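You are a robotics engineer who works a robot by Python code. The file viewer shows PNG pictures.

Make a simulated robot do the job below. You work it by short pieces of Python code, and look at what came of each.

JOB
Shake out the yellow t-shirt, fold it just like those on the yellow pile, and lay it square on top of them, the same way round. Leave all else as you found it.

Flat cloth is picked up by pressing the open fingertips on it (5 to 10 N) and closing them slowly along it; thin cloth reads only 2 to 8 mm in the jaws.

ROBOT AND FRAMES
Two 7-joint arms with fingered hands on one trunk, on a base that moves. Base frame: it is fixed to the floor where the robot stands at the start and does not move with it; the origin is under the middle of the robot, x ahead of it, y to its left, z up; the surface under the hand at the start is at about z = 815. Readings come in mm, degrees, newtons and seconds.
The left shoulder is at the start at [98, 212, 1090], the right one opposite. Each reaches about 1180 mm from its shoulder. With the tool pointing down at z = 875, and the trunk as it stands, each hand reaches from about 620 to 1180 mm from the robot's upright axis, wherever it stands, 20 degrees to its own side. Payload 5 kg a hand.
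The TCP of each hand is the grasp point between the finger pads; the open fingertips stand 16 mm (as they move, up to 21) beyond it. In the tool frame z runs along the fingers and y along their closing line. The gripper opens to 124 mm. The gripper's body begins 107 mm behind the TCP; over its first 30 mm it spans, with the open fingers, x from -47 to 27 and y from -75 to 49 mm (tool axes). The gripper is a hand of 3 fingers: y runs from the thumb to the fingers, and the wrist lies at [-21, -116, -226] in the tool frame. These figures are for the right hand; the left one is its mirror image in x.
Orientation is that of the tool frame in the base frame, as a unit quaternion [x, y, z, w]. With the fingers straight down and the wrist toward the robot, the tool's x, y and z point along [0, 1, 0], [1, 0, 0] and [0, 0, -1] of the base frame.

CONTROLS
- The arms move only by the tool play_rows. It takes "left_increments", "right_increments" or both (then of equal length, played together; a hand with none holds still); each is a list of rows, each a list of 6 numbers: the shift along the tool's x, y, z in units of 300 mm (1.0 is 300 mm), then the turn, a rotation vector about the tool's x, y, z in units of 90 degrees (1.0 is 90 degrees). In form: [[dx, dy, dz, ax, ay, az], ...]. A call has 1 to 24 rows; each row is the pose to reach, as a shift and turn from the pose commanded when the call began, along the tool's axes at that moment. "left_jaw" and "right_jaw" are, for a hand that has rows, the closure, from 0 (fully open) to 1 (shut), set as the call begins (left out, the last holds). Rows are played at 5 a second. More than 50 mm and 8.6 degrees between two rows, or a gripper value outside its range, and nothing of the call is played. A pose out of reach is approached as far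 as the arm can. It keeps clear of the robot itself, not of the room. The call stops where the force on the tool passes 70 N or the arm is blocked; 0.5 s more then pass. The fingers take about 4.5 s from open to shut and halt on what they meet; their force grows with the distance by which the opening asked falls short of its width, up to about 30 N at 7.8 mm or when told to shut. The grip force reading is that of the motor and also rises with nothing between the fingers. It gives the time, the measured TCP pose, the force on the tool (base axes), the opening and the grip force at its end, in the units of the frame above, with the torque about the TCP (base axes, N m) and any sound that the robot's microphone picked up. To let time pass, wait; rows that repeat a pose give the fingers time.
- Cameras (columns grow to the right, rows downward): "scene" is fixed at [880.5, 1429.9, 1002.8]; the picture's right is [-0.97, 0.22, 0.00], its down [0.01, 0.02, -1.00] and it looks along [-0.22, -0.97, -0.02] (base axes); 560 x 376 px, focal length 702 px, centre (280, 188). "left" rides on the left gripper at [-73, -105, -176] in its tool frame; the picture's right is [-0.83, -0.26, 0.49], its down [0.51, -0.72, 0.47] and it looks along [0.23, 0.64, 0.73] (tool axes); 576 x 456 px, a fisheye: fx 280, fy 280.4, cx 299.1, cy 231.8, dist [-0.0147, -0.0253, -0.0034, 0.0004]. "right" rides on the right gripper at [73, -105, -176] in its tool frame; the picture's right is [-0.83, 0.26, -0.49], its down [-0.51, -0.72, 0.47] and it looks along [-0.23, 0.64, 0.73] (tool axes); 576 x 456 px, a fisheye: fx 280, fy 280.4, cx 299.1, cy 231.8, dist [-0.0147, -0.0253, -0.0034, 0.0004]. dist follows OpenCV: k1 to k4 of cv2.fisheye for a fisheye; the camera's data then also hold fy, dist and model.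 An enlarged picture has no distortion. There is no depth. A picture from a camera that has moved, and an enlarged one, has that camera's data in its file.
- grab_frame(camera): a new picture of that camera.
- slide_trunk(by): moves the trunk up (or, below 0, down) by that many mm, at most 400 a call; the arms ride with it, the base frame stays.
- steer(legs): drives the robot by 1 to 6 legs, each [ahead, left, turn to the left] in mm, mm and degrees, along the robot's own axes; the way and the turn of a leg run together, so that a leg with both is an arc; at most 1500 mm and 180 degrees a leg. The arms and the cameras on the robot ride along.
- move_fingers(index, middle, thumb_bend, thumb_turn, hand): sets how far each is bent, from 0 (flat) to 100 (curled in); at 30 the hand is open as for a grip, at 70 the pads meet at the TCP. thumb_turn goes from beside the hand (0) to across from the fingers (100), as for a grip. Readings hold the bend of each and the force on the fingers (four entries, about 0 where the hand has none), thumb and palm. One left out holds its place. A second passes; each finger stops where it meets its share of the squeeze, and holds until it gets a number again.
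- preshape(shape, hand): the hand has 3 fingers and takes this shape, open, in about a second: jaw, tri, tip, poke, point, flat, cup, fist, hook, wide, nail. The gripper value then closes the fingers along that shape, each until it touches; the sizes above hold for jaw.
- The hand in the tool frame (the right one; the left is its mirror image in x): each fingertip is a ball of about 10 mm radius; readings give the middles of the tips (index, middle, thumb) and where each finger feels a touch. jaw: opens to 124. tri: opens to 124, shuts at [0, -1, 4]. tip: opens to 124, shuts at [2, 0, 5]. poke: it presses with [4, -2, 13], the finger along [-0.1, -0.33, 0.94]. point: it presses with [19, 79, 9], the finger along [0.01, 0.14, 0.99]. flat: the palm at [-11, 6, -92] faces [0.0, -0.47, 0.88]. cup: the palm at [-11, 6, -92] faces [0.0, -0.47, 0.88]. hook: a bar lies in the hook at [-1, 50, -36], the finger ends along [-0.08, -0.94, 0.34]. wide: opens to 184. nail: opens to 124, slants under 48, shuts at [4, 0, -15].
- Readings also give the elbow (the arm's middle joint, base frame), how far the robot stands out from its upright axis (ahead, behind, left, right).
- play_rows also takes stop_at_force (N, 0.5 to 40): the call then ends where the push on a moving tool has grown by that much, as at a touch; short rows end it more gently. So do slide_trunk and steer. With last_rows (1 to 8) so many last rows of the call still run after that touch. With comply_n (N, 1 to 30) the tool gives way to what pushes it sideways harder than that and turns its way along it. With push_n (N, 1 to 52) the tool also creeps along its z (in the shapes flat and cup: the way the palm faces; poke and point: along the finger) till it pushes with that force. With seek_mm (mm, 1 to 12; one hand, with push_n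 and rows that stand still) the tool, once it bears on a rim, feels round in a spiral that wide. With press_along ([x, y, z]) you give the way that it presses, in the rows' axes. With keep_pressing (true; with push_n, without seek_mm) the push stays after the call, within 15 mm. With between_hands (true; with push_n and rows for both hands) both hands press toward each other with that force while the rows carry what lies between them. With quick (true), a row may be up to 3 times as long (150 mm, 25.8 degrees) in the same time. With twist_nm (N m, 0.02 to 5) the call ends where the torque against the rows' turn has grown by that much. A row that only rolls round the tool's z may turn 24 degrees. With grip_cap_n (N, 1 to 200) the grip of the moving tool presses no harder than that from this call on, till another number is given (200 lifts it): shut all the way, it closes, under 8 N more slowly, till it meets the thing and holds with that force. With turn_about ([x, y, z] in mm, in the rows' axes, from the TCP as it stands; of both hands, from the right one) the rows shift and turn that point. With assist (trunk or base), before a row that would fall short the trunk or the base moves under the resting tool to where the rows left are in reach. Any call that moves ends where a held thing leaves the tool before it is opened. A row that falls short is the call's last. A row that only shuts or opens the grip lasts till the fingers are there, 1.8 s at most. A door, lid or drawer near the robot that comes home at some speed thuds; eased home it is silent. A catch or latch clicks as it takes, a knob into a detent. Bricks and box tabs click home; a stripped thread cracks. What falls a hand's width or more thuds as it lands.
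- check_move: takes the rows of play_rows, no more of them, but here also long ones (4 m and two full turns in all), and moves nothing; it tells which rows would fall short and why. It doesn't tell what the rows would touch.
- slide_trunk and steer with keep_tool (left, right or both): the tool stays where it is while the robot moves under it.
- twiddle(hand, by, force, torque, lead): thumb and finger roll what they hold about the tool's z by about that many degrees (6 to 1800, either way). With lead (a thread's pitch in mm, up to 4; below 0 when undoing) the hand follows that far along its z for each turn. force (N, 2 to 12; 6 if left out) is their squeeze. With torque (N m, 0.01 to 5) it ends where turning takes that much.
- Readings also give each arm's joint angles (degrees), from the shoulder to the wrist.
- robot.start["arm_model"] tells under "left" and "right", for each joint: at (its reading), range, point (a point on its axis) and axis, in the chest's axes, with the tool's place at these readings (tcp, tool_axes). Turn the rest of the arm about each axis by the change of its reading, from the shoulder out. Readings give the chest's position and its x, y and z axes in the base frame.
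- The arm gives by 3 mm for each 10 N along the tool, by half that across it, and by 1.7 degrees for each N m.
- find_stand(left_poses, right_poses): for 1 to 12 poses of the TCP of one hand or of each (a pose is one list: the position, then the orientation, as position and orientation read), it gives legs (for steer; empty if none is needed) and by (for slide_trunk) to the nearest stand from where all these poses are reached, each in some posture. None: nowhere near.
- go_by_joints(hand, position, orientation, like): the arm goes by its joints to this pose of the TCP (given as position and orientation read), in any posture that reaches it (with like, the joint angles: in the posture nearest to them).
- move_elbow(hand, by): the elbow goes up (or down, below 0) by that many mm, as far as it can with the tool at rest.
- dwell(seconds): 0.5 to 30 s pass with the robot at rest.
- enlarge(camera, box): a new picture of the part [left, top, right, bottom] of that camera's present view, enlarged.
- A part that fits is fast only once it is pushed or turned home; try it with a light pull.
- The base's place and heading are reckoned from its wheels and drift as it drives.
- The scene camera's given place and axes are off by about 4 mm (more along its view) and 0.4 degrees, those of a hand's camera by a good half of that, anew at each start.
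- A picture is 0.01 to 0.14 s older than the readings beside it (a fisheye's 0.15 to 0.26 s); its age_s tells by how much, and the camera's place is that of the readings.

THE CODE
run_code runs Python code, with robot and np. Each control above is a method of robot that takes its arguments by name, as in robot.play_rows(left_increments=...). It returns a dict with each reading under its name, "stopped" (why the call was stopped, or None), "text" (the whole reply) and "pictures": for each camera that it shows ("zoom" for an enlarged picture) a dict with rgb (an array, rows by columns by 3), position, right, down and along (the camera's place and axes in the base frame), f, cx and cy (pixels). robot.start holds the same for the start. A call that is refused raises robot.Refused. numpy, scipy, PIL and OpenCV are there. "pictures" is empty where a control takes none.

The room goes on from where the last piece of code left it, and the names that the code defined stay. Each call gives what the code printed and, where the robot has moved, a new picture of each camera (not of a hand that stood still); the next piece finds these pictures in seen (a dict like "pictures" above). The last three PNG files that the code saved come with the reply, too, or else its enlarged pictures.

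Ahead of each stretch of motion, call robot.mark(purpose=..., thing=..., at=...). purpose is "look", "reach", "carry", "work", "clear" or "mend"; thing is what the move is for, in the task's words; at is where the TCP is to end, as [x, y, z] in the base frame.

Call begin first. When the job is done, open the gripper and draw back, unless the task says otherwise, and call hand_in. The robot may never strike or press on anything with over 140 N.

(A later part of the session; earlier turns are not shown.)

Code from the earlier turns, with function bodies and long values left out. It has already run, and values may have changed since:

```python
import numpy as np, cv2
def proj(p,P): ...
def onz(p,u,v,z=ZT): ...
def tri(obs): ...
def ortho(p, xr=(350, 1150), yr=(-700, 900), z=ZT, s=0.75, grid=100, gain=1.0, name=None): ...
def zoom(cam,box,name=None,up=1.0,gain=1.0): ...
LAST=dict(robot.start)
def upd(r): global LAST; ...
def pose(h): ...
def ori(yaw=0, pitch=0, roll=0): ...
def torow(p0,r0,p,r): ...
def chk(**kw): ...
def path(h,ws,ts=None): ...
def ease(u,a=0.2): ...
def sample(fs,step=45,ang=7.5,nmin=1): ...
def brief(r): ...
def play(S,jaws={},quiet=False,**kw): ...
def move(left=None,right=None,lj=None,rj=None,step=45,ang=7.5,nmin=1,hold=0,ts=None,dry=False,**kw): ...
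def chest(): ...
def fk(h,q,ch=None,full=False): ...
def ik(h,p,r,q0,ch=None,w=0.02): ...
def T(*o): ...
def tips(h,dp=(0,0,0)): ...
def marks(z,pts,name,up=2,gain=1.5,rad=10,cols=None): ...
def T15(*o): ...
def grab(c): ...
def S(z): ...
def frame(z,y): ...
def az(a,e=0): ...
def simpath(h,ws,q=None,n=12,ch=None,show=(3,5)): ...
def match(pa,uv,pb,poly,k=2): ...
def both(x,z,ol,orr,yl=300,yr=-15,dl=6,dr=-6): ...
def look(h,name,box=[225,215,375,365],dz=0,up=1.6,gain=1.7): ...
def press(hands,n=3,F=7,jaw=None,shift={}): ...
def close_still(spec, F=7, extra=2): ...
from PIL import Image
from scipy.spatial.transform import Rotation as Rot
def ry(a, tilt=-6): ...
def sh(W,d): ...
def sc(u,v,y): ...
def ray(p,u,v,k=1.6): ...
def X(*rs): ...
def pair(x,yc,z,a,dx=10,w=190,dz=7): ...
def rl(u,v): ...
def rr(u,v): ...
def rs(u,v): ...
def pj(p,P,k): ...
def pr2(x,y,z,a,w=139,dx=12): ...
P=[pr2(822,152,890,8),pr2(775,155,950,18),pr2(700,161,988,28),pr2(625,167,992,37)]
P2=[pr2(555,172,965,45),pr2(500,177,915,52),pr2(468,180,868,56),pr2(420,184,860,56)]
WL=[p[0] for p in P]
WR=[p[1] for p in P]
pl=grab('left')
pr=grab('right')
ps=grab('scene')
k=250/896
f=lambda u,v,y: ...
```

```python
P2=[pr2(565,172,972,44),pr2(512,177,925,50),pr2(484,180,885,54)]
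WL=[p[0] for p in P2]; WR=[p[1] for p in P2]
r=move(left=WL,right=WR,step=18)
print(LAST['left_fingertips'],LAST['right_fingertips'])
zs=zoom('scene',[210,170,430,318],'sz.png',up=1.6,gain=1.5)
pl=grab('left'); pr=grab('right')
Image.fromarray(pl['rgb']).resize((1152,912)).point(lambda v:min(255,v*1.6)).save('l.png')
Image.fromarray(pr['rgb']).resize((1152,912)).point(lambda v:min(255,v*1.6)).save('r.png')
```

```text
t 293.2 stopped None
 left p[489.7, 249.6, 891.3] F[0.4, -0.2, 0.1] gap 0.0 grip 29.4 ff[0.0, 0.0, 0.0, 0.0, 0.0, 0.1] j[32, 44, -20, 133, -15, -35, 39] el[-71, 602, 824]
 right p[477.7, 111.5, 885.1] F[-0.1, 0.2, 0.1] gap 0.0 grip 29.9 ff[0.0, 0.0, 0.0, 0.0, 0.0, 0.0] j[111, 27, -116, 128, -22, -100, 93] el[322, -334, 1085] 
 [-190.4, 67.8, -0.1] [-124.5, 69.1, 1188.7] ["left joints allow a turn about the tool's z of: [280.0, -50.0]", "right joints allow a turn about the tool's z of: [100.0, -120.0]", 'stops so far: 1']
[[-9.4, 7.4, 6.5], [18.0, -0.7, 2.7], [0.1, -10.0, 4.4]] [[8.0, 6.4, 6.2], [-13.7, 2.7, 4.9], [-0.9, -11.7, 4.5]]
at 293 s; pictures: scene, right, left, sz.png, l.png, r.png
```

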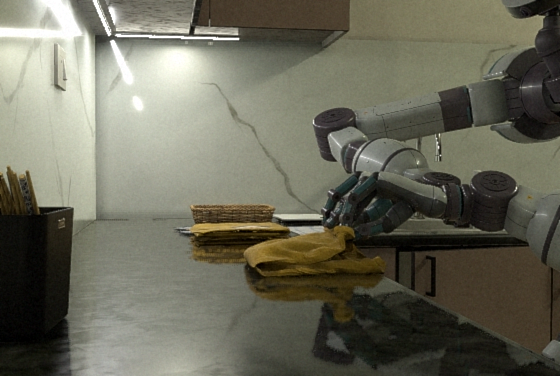

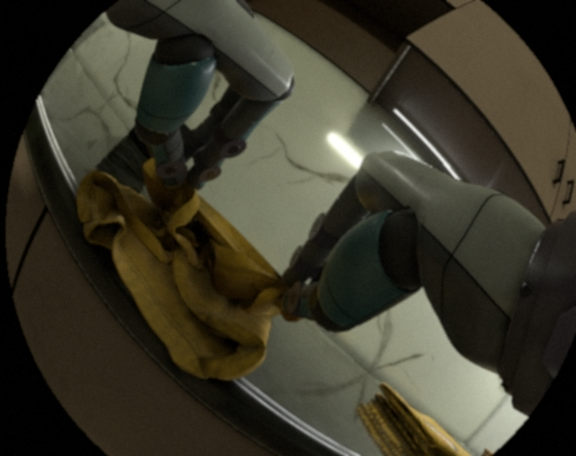

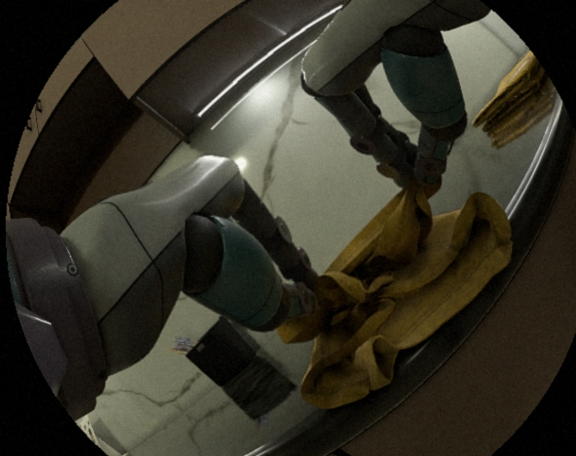

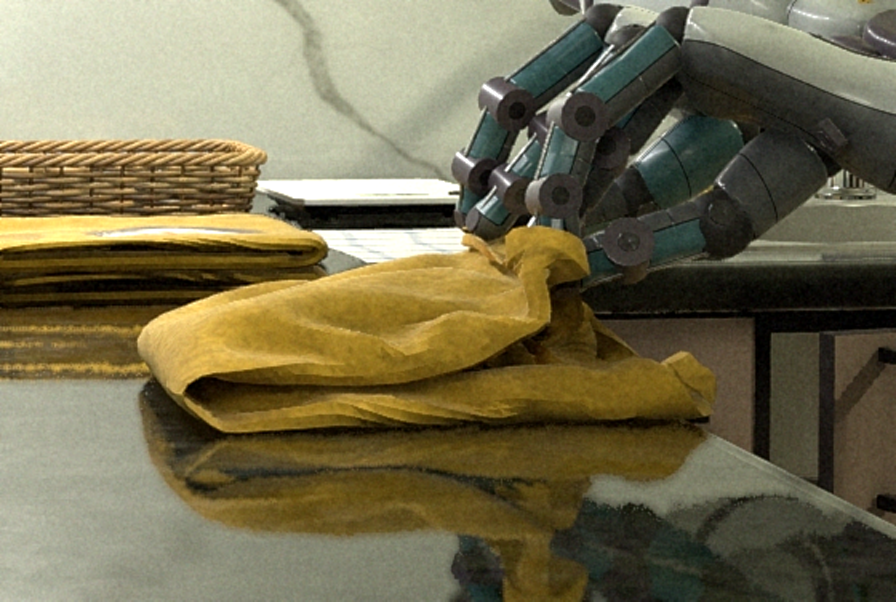

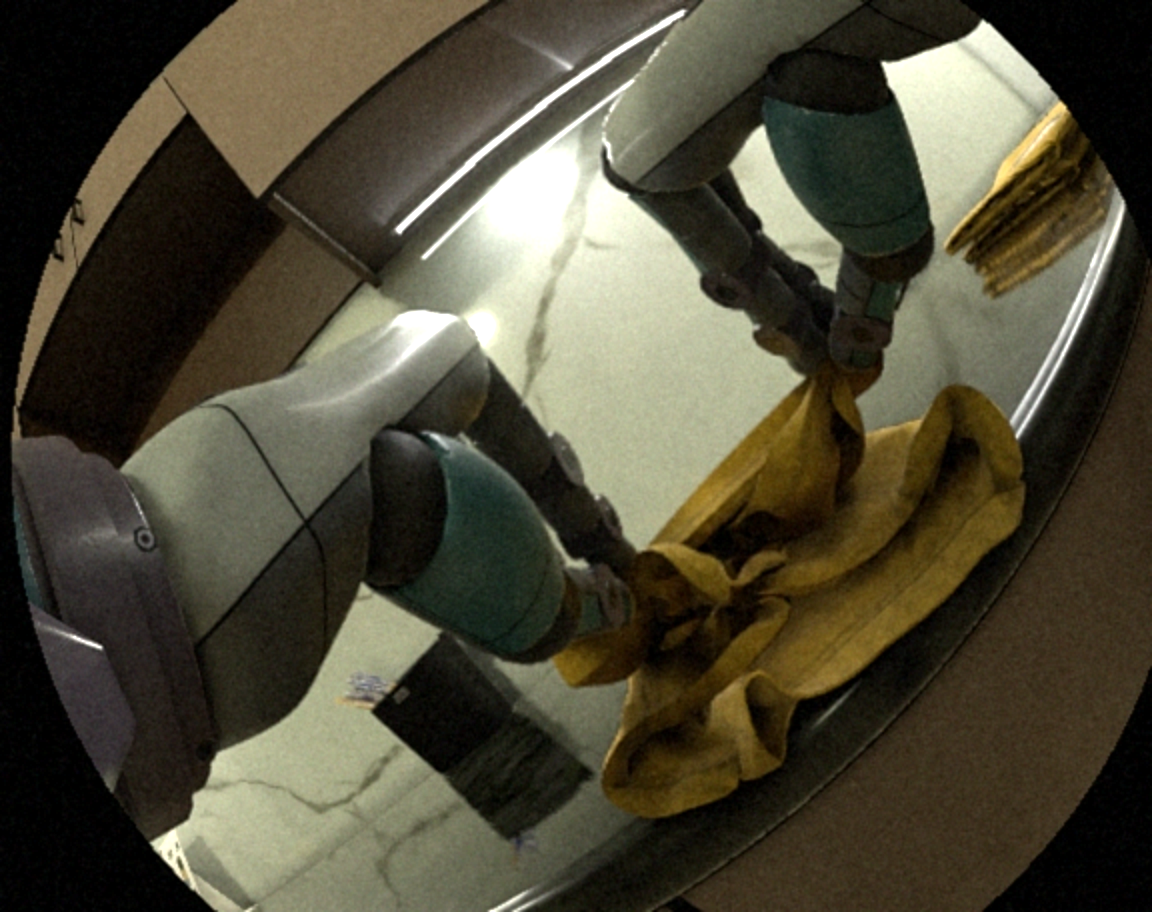

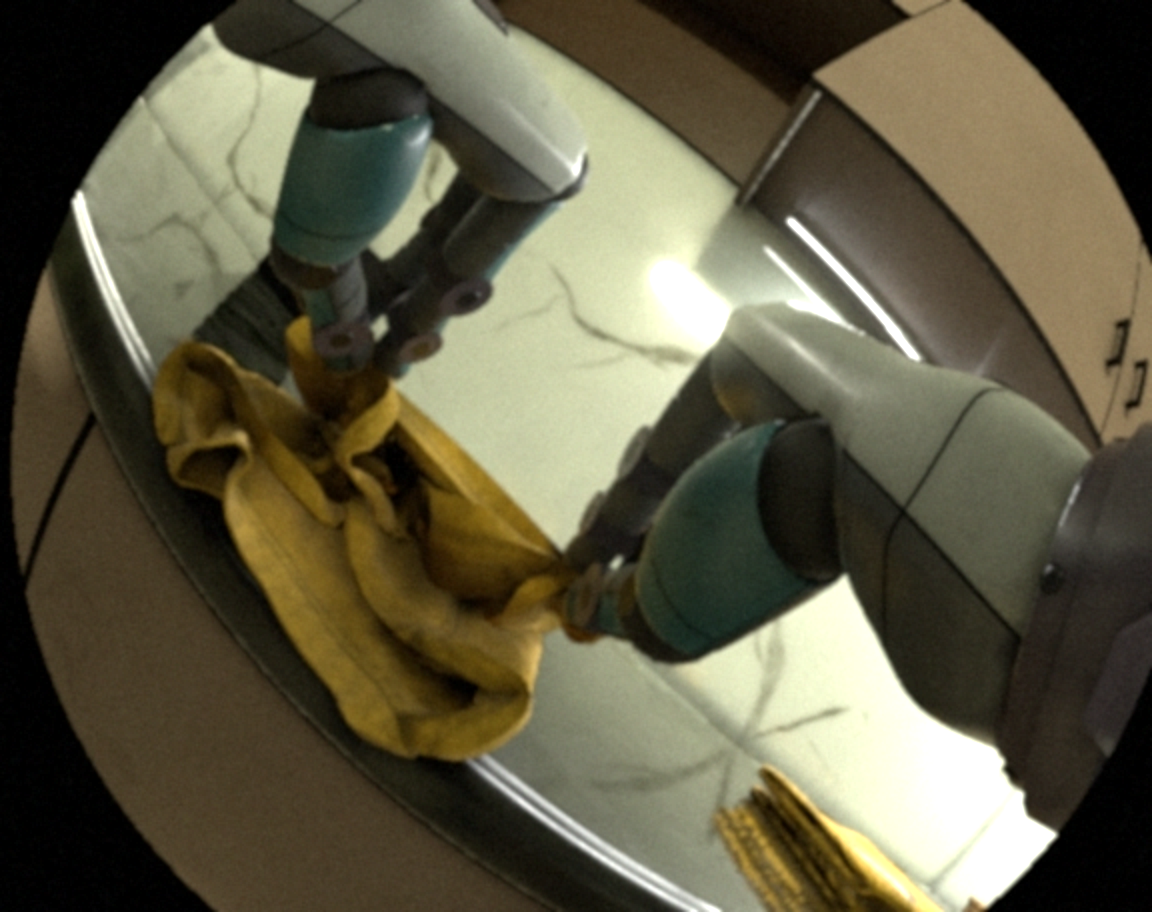

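```python
def scz(z,u,v,y,k=1.6):
    o,d=ray(S(z),u,v,k); return (o+d*(y-o[1])/d[1]).round(0)
print('fold L',scz(zs,183,395,278),'belly',scz(zs,137,340,170),scz(zs,137,340,90),'L sh',scz(zs,715,400,298),'peak',scz(zs,686,352,245),'hem corner',scz(zs,585,250,295))
print('L shoulder',T((pl,640,812),(pr,160,420)))
print('L peak',T((pl,762,675),(pr,245,437)))
print('R peak',T((pl,1020,530),(pr,362,740)))
print('R shoulder',T((pl,1022,470),(pr,440,757)), T((pl,960,387),(pr,525,725)))
print(tips('left').round(0),tips('right').round(0))
```

```text
fold L [665. 278. 831.] belly [666. 170. 841.] [652.  90. 830.] L sh [440. 298. 825.] peak [433. 245. 838.] hem corner [497. 295. 889.]
Traceback (most recent call last):
  File "code114", line 4, in <module>
    print('L shoulder',T((pl,640,812),(pr,160,420)))
                       ~^^^^^^^^^^^^^^^^^^^^^^^^^^^
  File "code14", line 3, in T
    X,e=tri([(p,u/2,v/2) for p,u,v in o]); return np.round(X,1),np.round(e,1)
        ~~~^^^^^^^^^^^^^^^^^^^^^^^^^^^^^^
  File "code2", line 31, in tri
    d=ray(p,u,v);M=np.eye(3)-np.outer(d,d);A+=M;b+=M@p['position']
                   ~~~~~~~~~^~~~~~~~~~~~~~
ValueError: operands could not be broadcast together with shapes (3,3) (6,6)
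at 293 s; pictures: none, as the robot has not moved
```

```python
import cv2
def ray(p,u,v):
    if p.get('dist') is not None and p.get('model','')!='pinhole' and 'dist' in p:
        K=np.array([[p['f'],0,p['cx']],[0,p.get('fy',p['f']),p['cy']],[0,0,1.]])
        x,y=cv2.fisheye.undistortPoints(np.array([[[u,v]]],float),K,np.array(p['dist'],float))[0,0]
    else: x,y=(u-p['cx'])/p['f'],(v-p['cy'])/p['f']
    d=np.array(p['along'])+x*np.array(p['right'])+y*np.array(p['down']); return d/np.linalg.norm(d)
def zray(p,u,v,k=1.6): return np.array(p['position'],float),ray(p,u/k,v/k)
def scz(z,u,v,y,k=1.6):
    o,d=zray(S(z),u,v,k); return (o+d*(y-o[1])/d[1]).round(0)
print('R thumb check',T((pl,858,352),(pr,585,610)))
print('L shoulder',T((pl,640,812),(pr,160,420)))
print('L peak',T((pl,762,675),(pr,245,437)))
print('R peak',T((pl,1020,530),(pr,362,740)))
print('R shoulder',T((pl,1022,470),(pr,440,757)), T((pl,960,387),(pr,525,725)))
print(tips('left').round(0),tips('right').round(0))
```

```text
R thumb check (array([491.3, 104. , 874.1]), array([4.1, 4.1]))
L shoulder (array([513.6, 315.9, 783.6]), array([10.2, 10.2]))
L peak (array([423.2, 230.4, 839.8]), array([1.2, 1.2]))
R peak (array([416.4, 141.7, 803.2]), array([2.9, 2.9]))
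R shoulder (array([430. , 117.8, 808.9]), array([2., 2.])) (array([450.4, 101. , 836. ]), array([7.1, 7.1]))
[[497. 238. 891.]
 [496. 267. 894.]
 [488. 253. 881.]] [[486. 121. 884.]
 [485.  99. 888.]
 [474. 107. 874.]]
at 293 s; pictures: none, as the robot has not moved
```

```python
P3=[pr2(462,184,868,57),pr2(432,188,858,60)]
WL=[p[0] for p in P3]; WR=[p[1] for p in P3]
simpath('left',WL,n=2); simpath('right',WR,n=2)
robot.mark(purpose='work',thing='yellow t-shirt: lay the hem on the shoulders, out over the edge',at=[426,118,858])
r=move(left=WL,right=WR,step=10)
print(LAST['left_fingertips'],LAST['right_fingertips'])
zs=zoom('scene',[210,170,430,318],'sz.png',up=1.6,gain=1.5)
pl=grab('left'); pr=grab('right')
Image.fromarray(pl['rgb']).resize((1152,912)).point(lambda v:min(255,v*1.6)).save('l.png')
Image.fromarray(pr['rgb']).resize((1152,912)).point(lambda v:min(255,v*1.6)).save('r.png')
```

```text
[466. 254. 874.] [ 24  41 -17 134 -23 -29  41] 0.0 [[-119, 584, 807], [226, 327, 913]]
   [438. 258. 865.] [ 17  37 -12 135 -28 -23  42] 0.0 [[-170, 561, 794], [196, 331, 892]]
   [454. 115. 867.] [ 107   26 -117  128  -30 -103   91] 0.0 [[317, -325, 1051], [206, 78, 907]]
   [426. 118. 858.] [ 103   25 -118  129  -37 -107   88] 0.0 [[310, -318, 1020], [176, 82, 886]]
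t 295.3 stopped None
 left p[438.1, 258.0, 865.4] F[-0.1, -0.1, 0.5] gap 0.0 grip 29.9 ff[0.0, 0.1, 0.0, 0.0, 0.0, 0.1] j[17, 38, -13, 135, -29, -24, 42] el[-167, 566, 797]
 right p[426.3, 118.3, 857.0] F[-0.6, 0.2, -0.2] gap 0.0 grip 29.9 ff[0.0, 0.1, 0.1, 0.1, 0.0, 0.0] j[98, 27, -113, 128, -40, -104, 84] el[292, -330, 990] 
 [-190.4, 67.7, -0.1] [-124.4, 68.7, 1188.4] ["left joints allow a turn about the tool's z of: [260.0, -40.0]", "right joints allow a turn about the tool's z of: [110.0, -180.0]", 'stops so far: 1']
[[-9.4, 7.4, 6.5], [18.0, -0.7, 2.7], [0.1, -10.0, 4.4]] [[8.0, 6.4, 6.2], [-13.7, 2.7, 4.9], [-0.9, -11.7, 4.5]]
at 296 s; pictures: scene, right, left, sz.png, l.png, r.png
```

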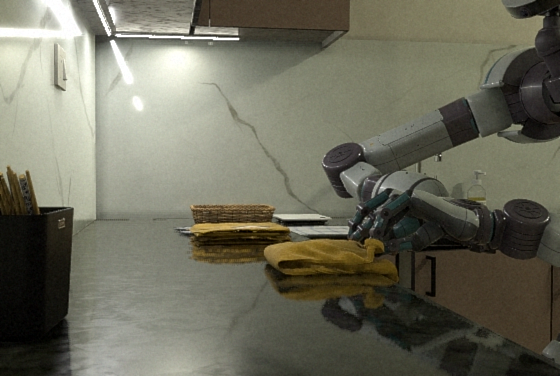

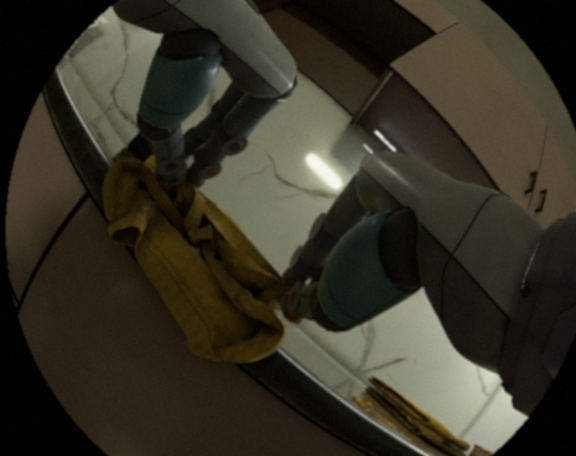

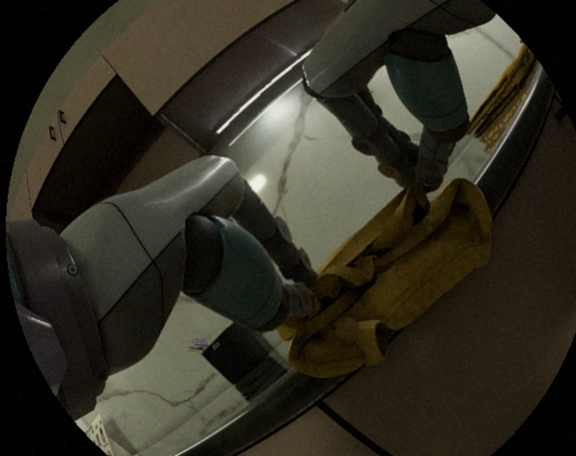

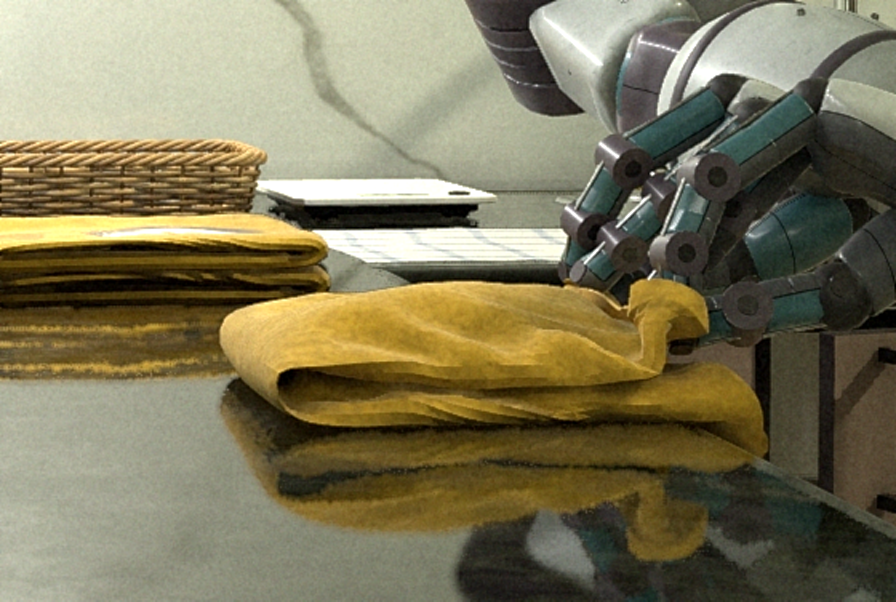

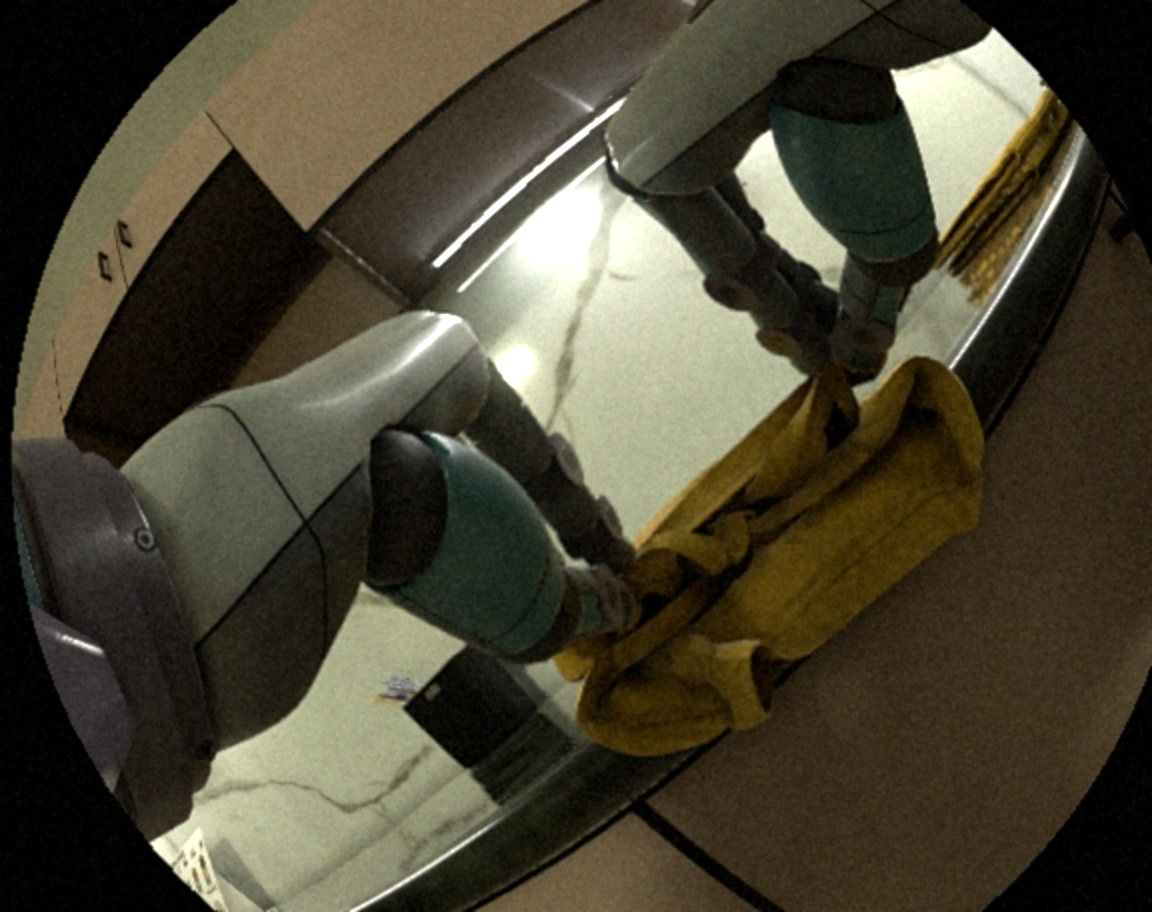

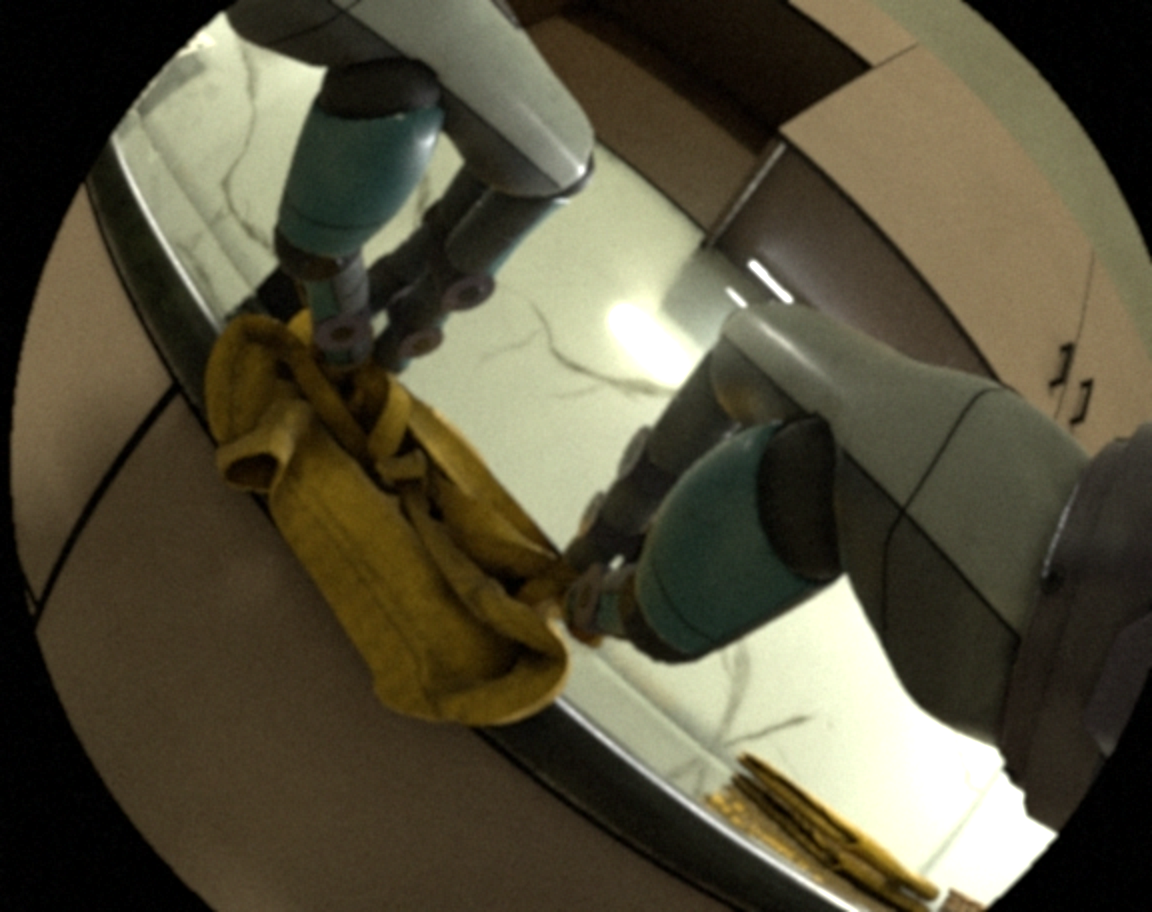

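```python
zl=zoom('left',[270,165,500,395],'zl.png',up=1.7,gain=2.6)
zr=zoom('right',[90,150,320,380],'zr.png',up=1.7,gain=2.6)
zs2=zoom('scene',[330,215,420,300],'sz.png',up=1.6,gain=1.7)
print('fold L',scz(zs,279,385,282),'belly',scz(zs,220,330,175),scz(zs,220,330,100),'L sh',scz(zs,765,440,298),'hem corner',scz(zs,708,320,303))
print('L peak',T((pl,752,645),(pr,295,402)),T((pl,768,715),(pr,222,465)))
print('R peak',T((pl,975,525),(pr,378,697)))
print('R shoulder',T((pl,982,440),(pr,470,722)), T((pl,925,358),(pr,565,670)))
print('L shoulder',T((pl,645,752),(pr,208,385)),T((pl,582,715),(pr,240,318)))
print(tips('left').round(0),tips('right').round(0))
```

```text
fold L [625. 282. 835.] belly [629. 175. 845.] [614. 100. 835.] L sh [417. 298. 807.] hem corner [445. 303. 859.]
L peak (array([375.5, 233.6, 820.6]), array([2.7, 2.7])) (array([404.5, 246.8, 786.7]), array([2.7, 2.7]))
R peak (array([395. , 151.3, 777.1]), array([3.7, 3.7]))
R shoulder (array([400.4, 122.5, 791.7]), array([4.2, 4.2])) (array([414.4, 107.4, 827. ]), array([4.3, 4.3]))
L shoulder (array([444.6, 295. , 793.9]), array([5.4, 5.4])) (array([424.7, 296.5, 825.7]), array([4.9, 4.9]))
[[445. 246. 866.]
 [444. 275. 868.]
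 [437. 261. 855.]] [[434. 127. 857.]
 [433. 106. 861.]
 [424. 114. 845.]]
at 301 s; pictures: zl.png, zr.png, sz.png
```

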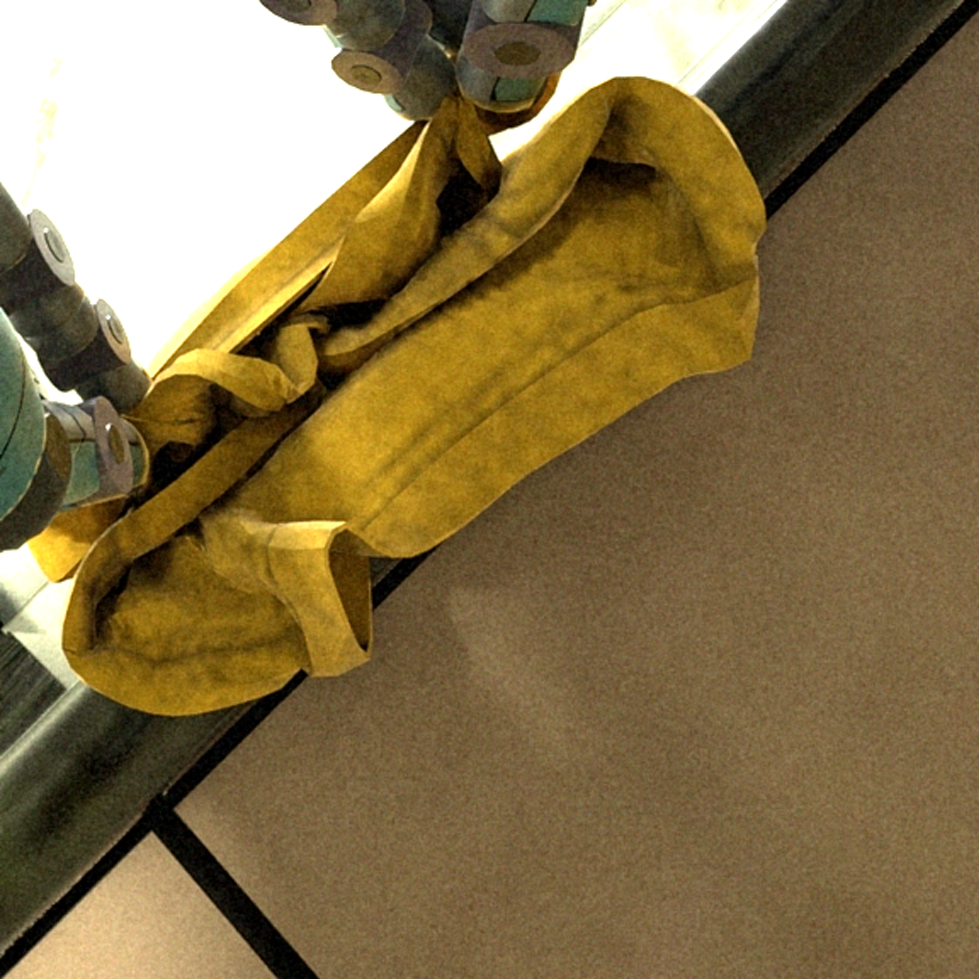

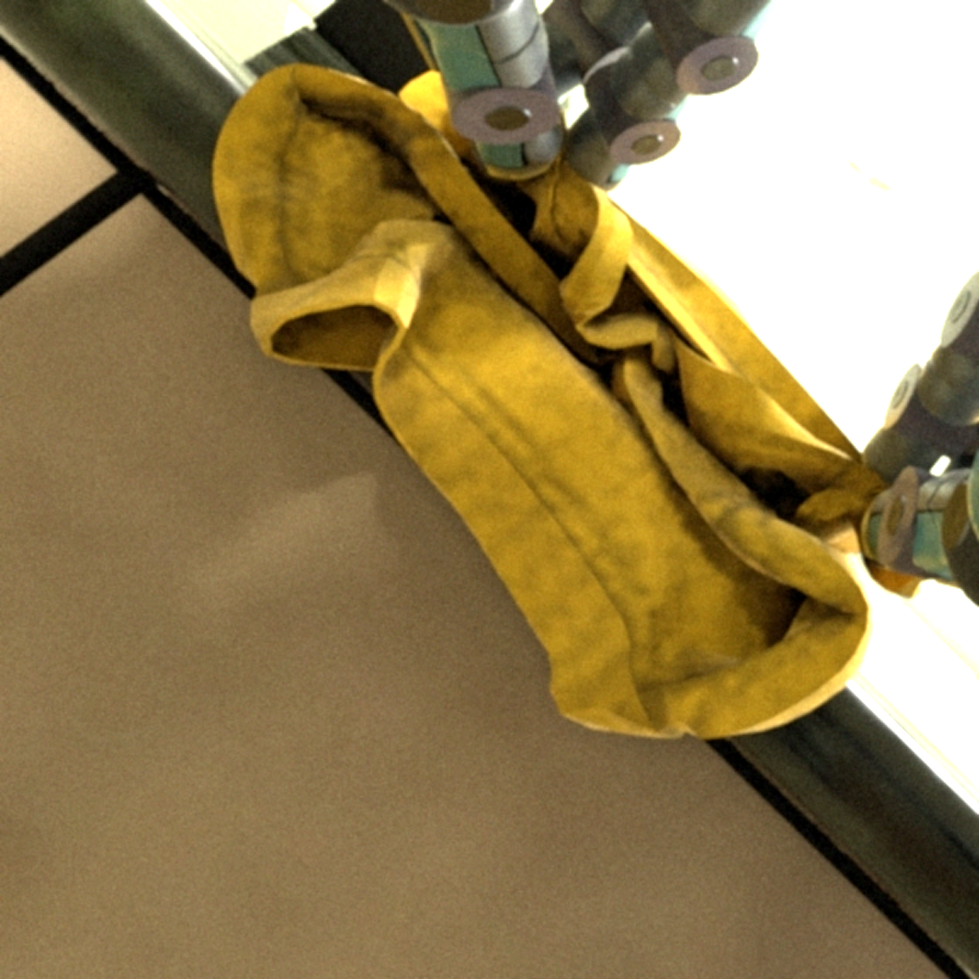

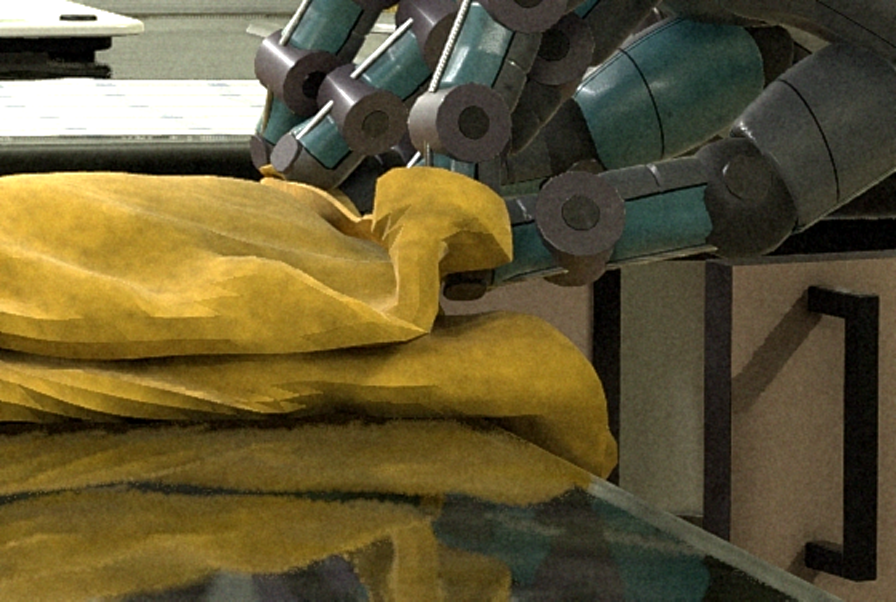

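```python
def tcp_for_thumb(t,R,gap):
    return np.array(t,float)+R.apply([0,gap/2+10,-3])
def loop(h,pitch,yaw,y0,y1,xf,dz):
    R0=pose(h)[1]; p0=pose(h)[0]+np.array([-20,1,-2])
    R1=ori(yaw,pitch); Rm=R0*Rot.from_rotvec((R0.inv()*R1).as_rotvec()*0.25)
    return [(p0,R0),(p0+np.array([-50,0,4]),Rm),(tcp_for_thumb([xf-72,y1,775+dz],R1,75),R1),(tcp_for_thumb([xf-25,y1,755+dz],R1,75),R1),(tcp_for_thumb([xf-12,y1,790+dz],R1,75),R1),(tcp_for_thumb([xf,y1,812+dz],R1,75),R1),(tcp_for_thumb([xf,y1,812+dz],R1,2),R1)]
for pitch,yaw in((78,22),(70,22)):
    print(pitch,yaw)
    simpath('right',loop('right',pitch,yaw-3,0,121,417,0),n=7)
    simpath('left',loop('left',pitch,-yaw-3,0,276,424,6),n=7)
```

```text
78 22
   [369. 119. 858.] [  95   26 -117  132  -49 -108   84] 0.0 [[283, -328, 969], [119, 72, 871]]
   [354. 120. 856.] [  96   27 -122  132  -57 -107   91] 0.0 [[280, -336, 972], [109, 53, 845]]
   [352. 122. 841.] [  95   28 -126  128  -65 -105  100] 0.0 [[273, -344, 967], [115, 37, 804]]
   [352. 123. 823.] [  93   29 -127  122  -74 -103  109] 0.0 [[263, -349, 954], [126, 24, 759]]
   [396. 123. 802.] [  95   28 -127  116  -71 -101  115] 0.0 [[270, -345, 962], [172, 23, 736]]
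   [417. 123. 848.] [  97   31 -123  120  -69  -97  113] 0.0 [[274, -361, 986], [193, 23, 782]]
   [416. 121. 823.] [  95   31 -123  117  -71  -96  115] 0.0 [[264, -362, 968], [192, 21, 757]]
   [382. 259. 866.] [  6  34  -6 139 -35 -15  47] 0.0 [[-244, 545, 802], [142, 342, 881]]
   [364. 261. 864.] [  2  27   0 136 -34   0  48] 0.0 [[-287, 494, 788], [130, 360, 854]]
   [360. 268. 848.] [  1  20   4 130 -30  15  48] 0.0 [[-302, 448, 773], [135, 381, 810]]
   [358. 273. 828.] [  2  16   6 123 -25  28  48] 0.0 [[-297, 418, 760], [146, 396, 762]]
   [405. 273. 808.] [  9  17   4 117 -25  29  47] 0.0 [[-250, 419, 742], [192, 396, 742]]
   [425. 273. 856.] [ 11  20   3 121 -25  22  51] 0.0 [[-226, 445, 743], [212, 396, 789]]
   [423. 276. 829.] [ 11  19   3 118 -23  25  47] 0.0 [[-230, 439, 742], [211, 399, 763]]
70 22
   [372. 119. 857.] [  95   27 -116  133  -47 -108   83] 0.0 [[281, -330, 968], [122, 74, 877]]
   [356. 120. 856.] [  95   28 -119  133  -53 -105   89] 0.0 [[273, -344, 966], [111, 54, 861]]
   [357. 124. 838.] [  93   31 -121  130  -61 -100   98] 0.0 [[258, -361, 957], [118, 37, 824]]
   [359. 125. 818.] [  92   32 -123  125  -67  -97  107] 0.0 [[251, -369, 953], [128, 23, 786]]
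   [406. 125. 801.] [  95   30 -124  120  -63  -95  113] 0.0 [[267, -360, 972], [175, 23, 769]]
   [426. 125. 851.] [  99   32 -121  124  -59  -93  112] 0.0 [[276, -371, 1003], [195, 23, 819]]
   [418. 121. 823.] [  97   32 -122  122  -62  -93  113] 0.0 [[267, -371, 985], [187, 19, 792]]
   [386. 259. 866.] [  7  35  -7 139 -31 -17  44] 0.0 [[-235, 551, 803], [146, 340, 887]]
   [366. 260. 864.] [  3  31  -2 138 -31  -7  48] 0.0 [[-271, 529, 802], [132, 358, 869]]
   [365. 267. 844.] [  1  27   1 132 -28   7  50] 0.0 [[-288, 496, 790], [138, 382, 829]]
   [368. 270. 822.] [  2  24   3 127 -26  17  50] 0.0 [[-287, 475, 778], [149, 396, 790]]
   [414. 270. 808.] [  9  24   0 121 -26  16  51] 0.0 [[-240, 477, 761], [195, 396, 776]]
   [433. 270. 858.] [ 12  29  -1 125 -25   9  54] 0.0 [[-210, 511, 770], [214, 396, 826]]
   [425. 276. 829.] [ 10  27   0 122 -22  13  50] 0.0 [[-225, 499, 768], [206, 401, 798]]
at 301 s; pictures: none, as the robot has not moved
```

```python
WR=loop('right',75,19,0,121,417,0); WL=loop('left',75,-25,0,276,424,6)
robot.mark(purpose='work',thing='yellow t-shirt: lay the hem on the shoulders, out over the edge',at=list(WR[0][0].round()))
r=move(left=WL[:1],right=WR[:1],nmin=3,quiet=True)
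robot.mark(purpose='reach',thing='yellow t-shirt: collar end of the folded stack, right side',at=[417,121,823])
r=move(right=WR[:1],rj=0.82,nmin=1,hold=2,quiet=True)
r=move(right=WR[1:2],nmin=3,quiet=True)
r=move(right=WR[2:3],rj=0.40,nmin=6)
zl=zoom('left',[270,135,520,385],'zl.png',up=1.7,gain=2.6)
zr=zoom('right',[110,110,370,370],'zr.png',up=1.7,gain=2.6)
zs2=zoom('scene',[330,215,470,320],'sz.png',up=1.6,gain=1.7)
print(tips('right').round(0))
```

```text
t 306.8 stopped None
 left p[417.9, 258.4, 863.0] F[-0.2, 0.1, 0.6] gap 0.0 grip 30.2 ff[0.0, 0.0, 0.0, 0.0, 0.0, 0.1] j[14, 37, -11, 137, -30, -23, 43] el[-191, 563, 799]
 right p[353.5, 124.5, 821.3] F[-0.5, 0.6, -0.1] gap 72.2 grip 0.0 ff[0.1, 0.1, 0.1, 0.0, 0.0, 0.0] j[81, 35, -113, 124, -77, -89, 106] el[196, -393, 904] 
 [-190.4, 67.8, -0.1] [-124.1, 69.2, 1188.3] ["right joints allow a turn about the tool's z of: [150.0, -260.0]", 'stops so far: 1']
[[367. 138. 865.]
 [374. 116. 866.]
 [344. 121. 775.]]
at 308 s; pictures: scene, right, left, zl.png, zr.png, sz.png
```

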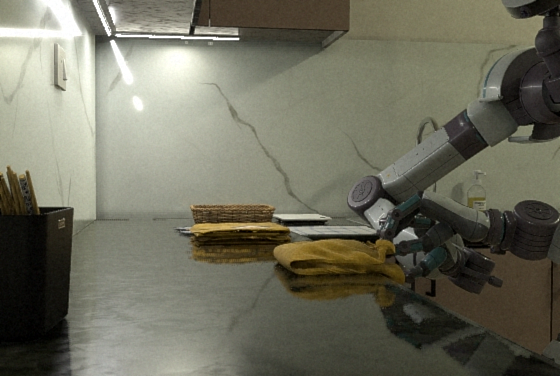

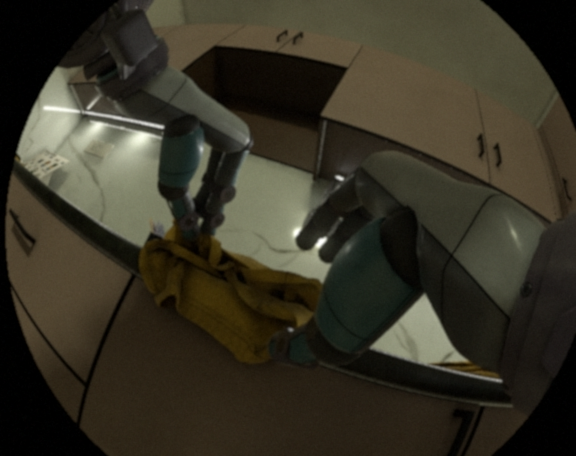

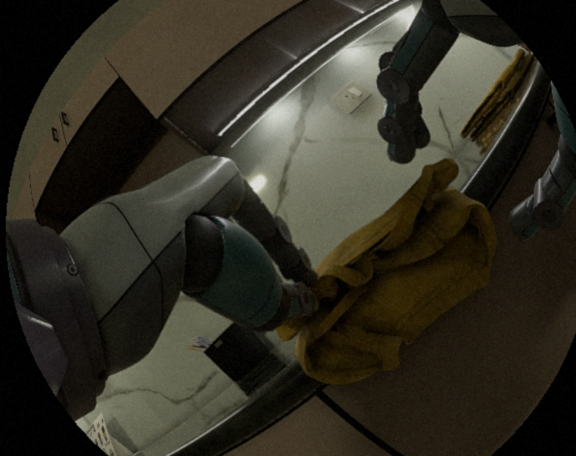

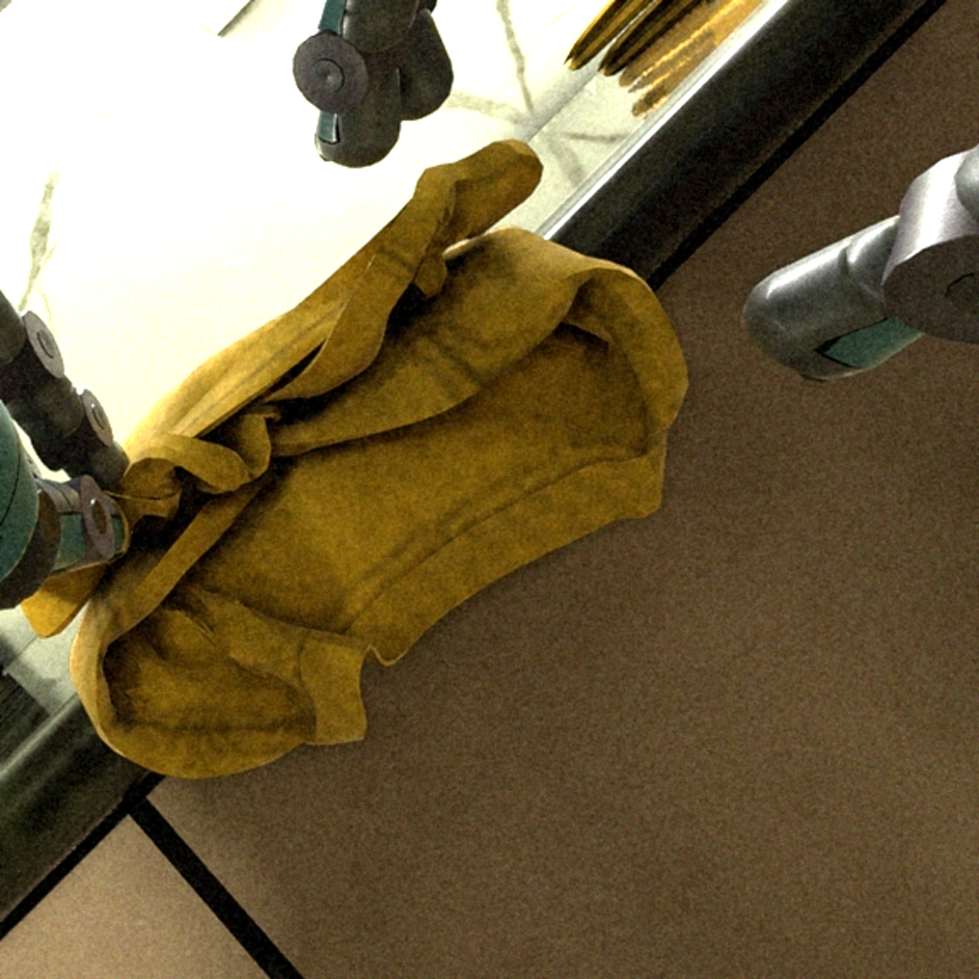

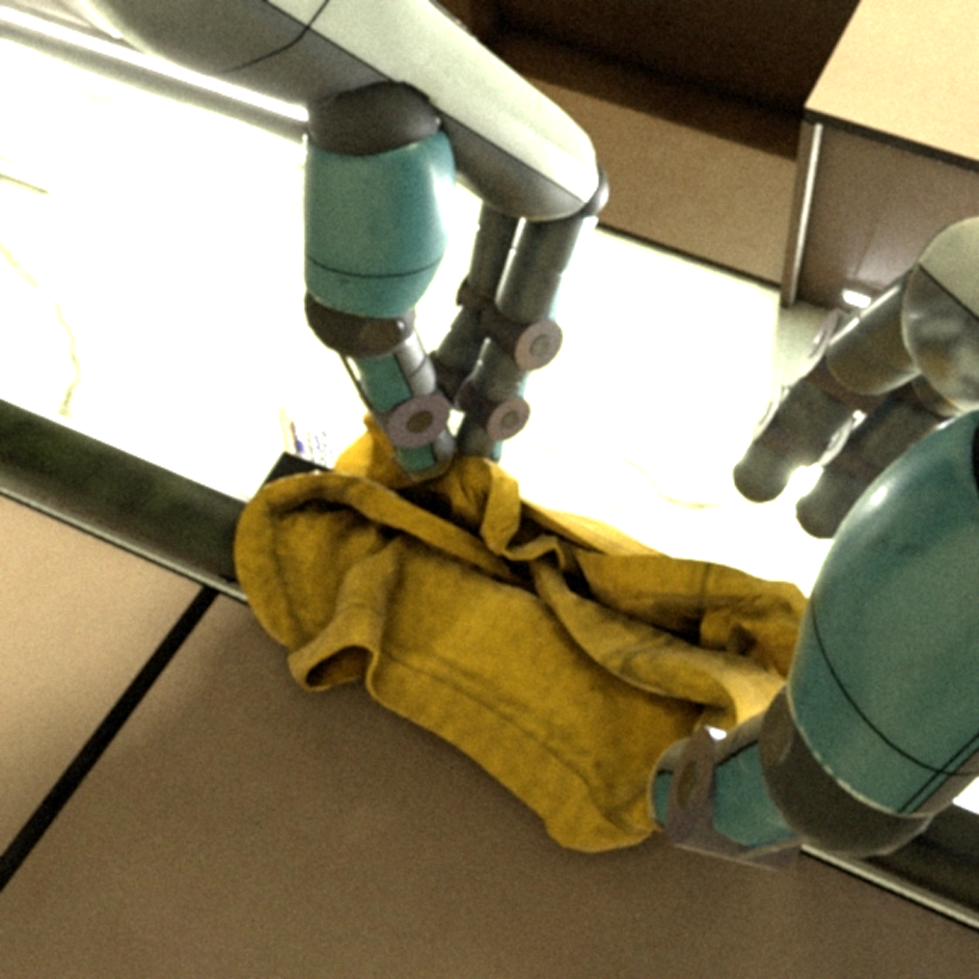

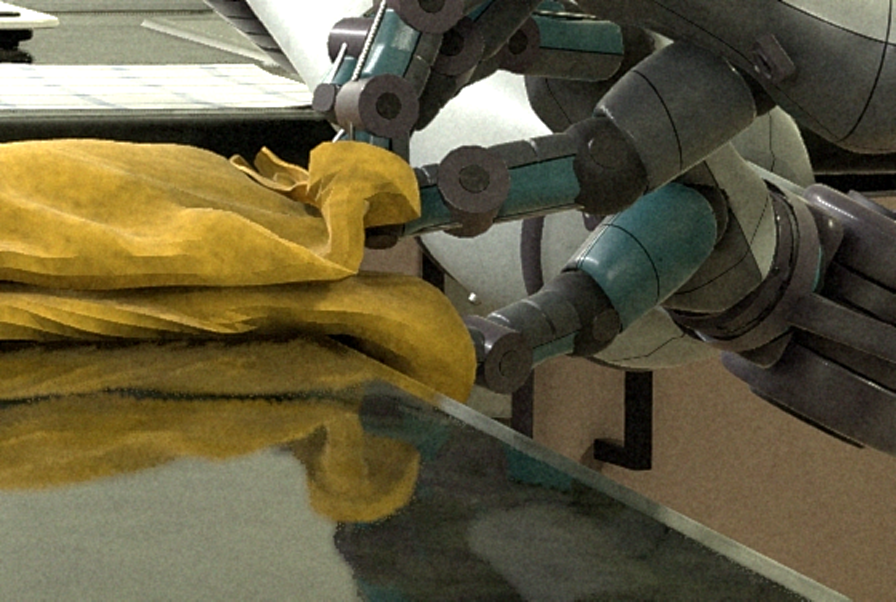

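```python
def rl(u,v): return zray(zl,u,v,1.7)
def rr(u,v): return zray(zr,u,v,1.7)
def rs(u,v): return zray(S(zs2),u,v,1.6)
print('R thumb',X(rl(790,325),rr(690,795)))
print('R peak',X(rl(660,510),rr(565,845)))
print('R neck seam',X(rl(648,455),rr(605,812)))
print('R shoulder',X(rl(688,385),rr(655,828)))
print('R flap top',X(rl(580,285),rr(728,705)))
print('R hem',X(rl(425,172),rr(790,588)),X(rl(425,172),rs(265,148)),X(rl(430,290),rr(712,640)),X(rl(525,145),rs(300,180)))
print('L peak',X(rl(365,738),rr(305,688)),'L lowest',X(rl(200,778),rr(255,615)),'L corner',X(rl(75,670),rr(262,485)))
print('L hem corner',X(rl(45,635),rs(418,205)))
# counter edge from the right camera: points on z=800 face
for u,v in((20,470),(230,570),(850,835),(960,885)):
    o,d=rr(u,v); print('edge',(o+d*(795-o[2])/d[2]).round(0))
```

```text
R thumb (array([365., 118., 776.]), [3.0, 3.0])
R peak (array([412., 147., 749.]), [1.1, 1.1])
R neck seam (array([408., 139., 762.]), [1.3, 1.3])
R shoulder (array([403., 122., 766.]), [4.3, 4.3])
R flap top (array([404., 117., 805.]), [1.3, 1.3])
R hem (array([421., 111., 857.]), [2.7, 2.7]) (array([407., 118., 855.]), [3.0, 3.0]) (array([438., 130., 830.]), [1.4, 1.4]) (array([389., 105., 842.]), [2.4, 2.4])
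L peak (array([424., 248., 757.]), [1.2, 1.2]) L lowest (array([461., 298., 770.]), [0.4, 0.4]) L corner (array([433., 304., 818.]), [9.0, 9.0])
L hem corner (array([421., 294., 847.]), [7.1, 7.1])
edge [734. 659. 795.]
edge [770. 498. 795.]
edge [565.  30. 795.]
edge [561. -27. 795.]
at 308 s; pictures: none, as the robot has not moved
```

```python
R1=ori(19,75)
W=[(tcp_for_thumb(t,R1,75),R1) for t in ([372,118,750],[410,118,749],[399,118,775],[389,118,800],[393,119,813],[417,120,816])]
r=move(right=W,step=13)
print(tips('right').round(0))
zl=zoom('left',[270,135,520,385],'zl.png',up=1.7,gain=2.6)
zr=zoom('right',[150,150,390,390],'zr.png',up=1.7,gain=2.6)
zs2=zoom('scene',[330,215,470,320],'sz.png',up=1.6,gain=1.7)
```

```text
t 312.9 stopped None
 left p[417.3, 258.2, 863.6] F[-0.2, 0.1, 0.4] gap 0.0 grip 30.0 ff[0.1, 0.1, 0.0, 0.0, 0.1, 0.0] j[14, 37, -11, 137, -30, -23, 43] el[-190, 563, 799]
 right p[423.9, 123.1, 863.1] F[-7.0, -0.9, 2.1] gap 73.5 grip 0.0 ff[0.0, 0.0, 0.0, 0.0, 6.1, 0.1] j[87, 37, -108, 123, -69, -84, 108] el[219, -401, 940] 
 [-190.5, 67.8, -0.1] [-125.0, 69.1, 1188.1] ["right joints allow a turn about the tool's z of: [180.0, -280.0]", 'stops so far: 1']
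[[437. 136. 907.]
 [444. 114. 907.]
 [414. 120. 815.]]
at 314 s; pictures: scene, right, zl.png, zr.png, sz.png
```

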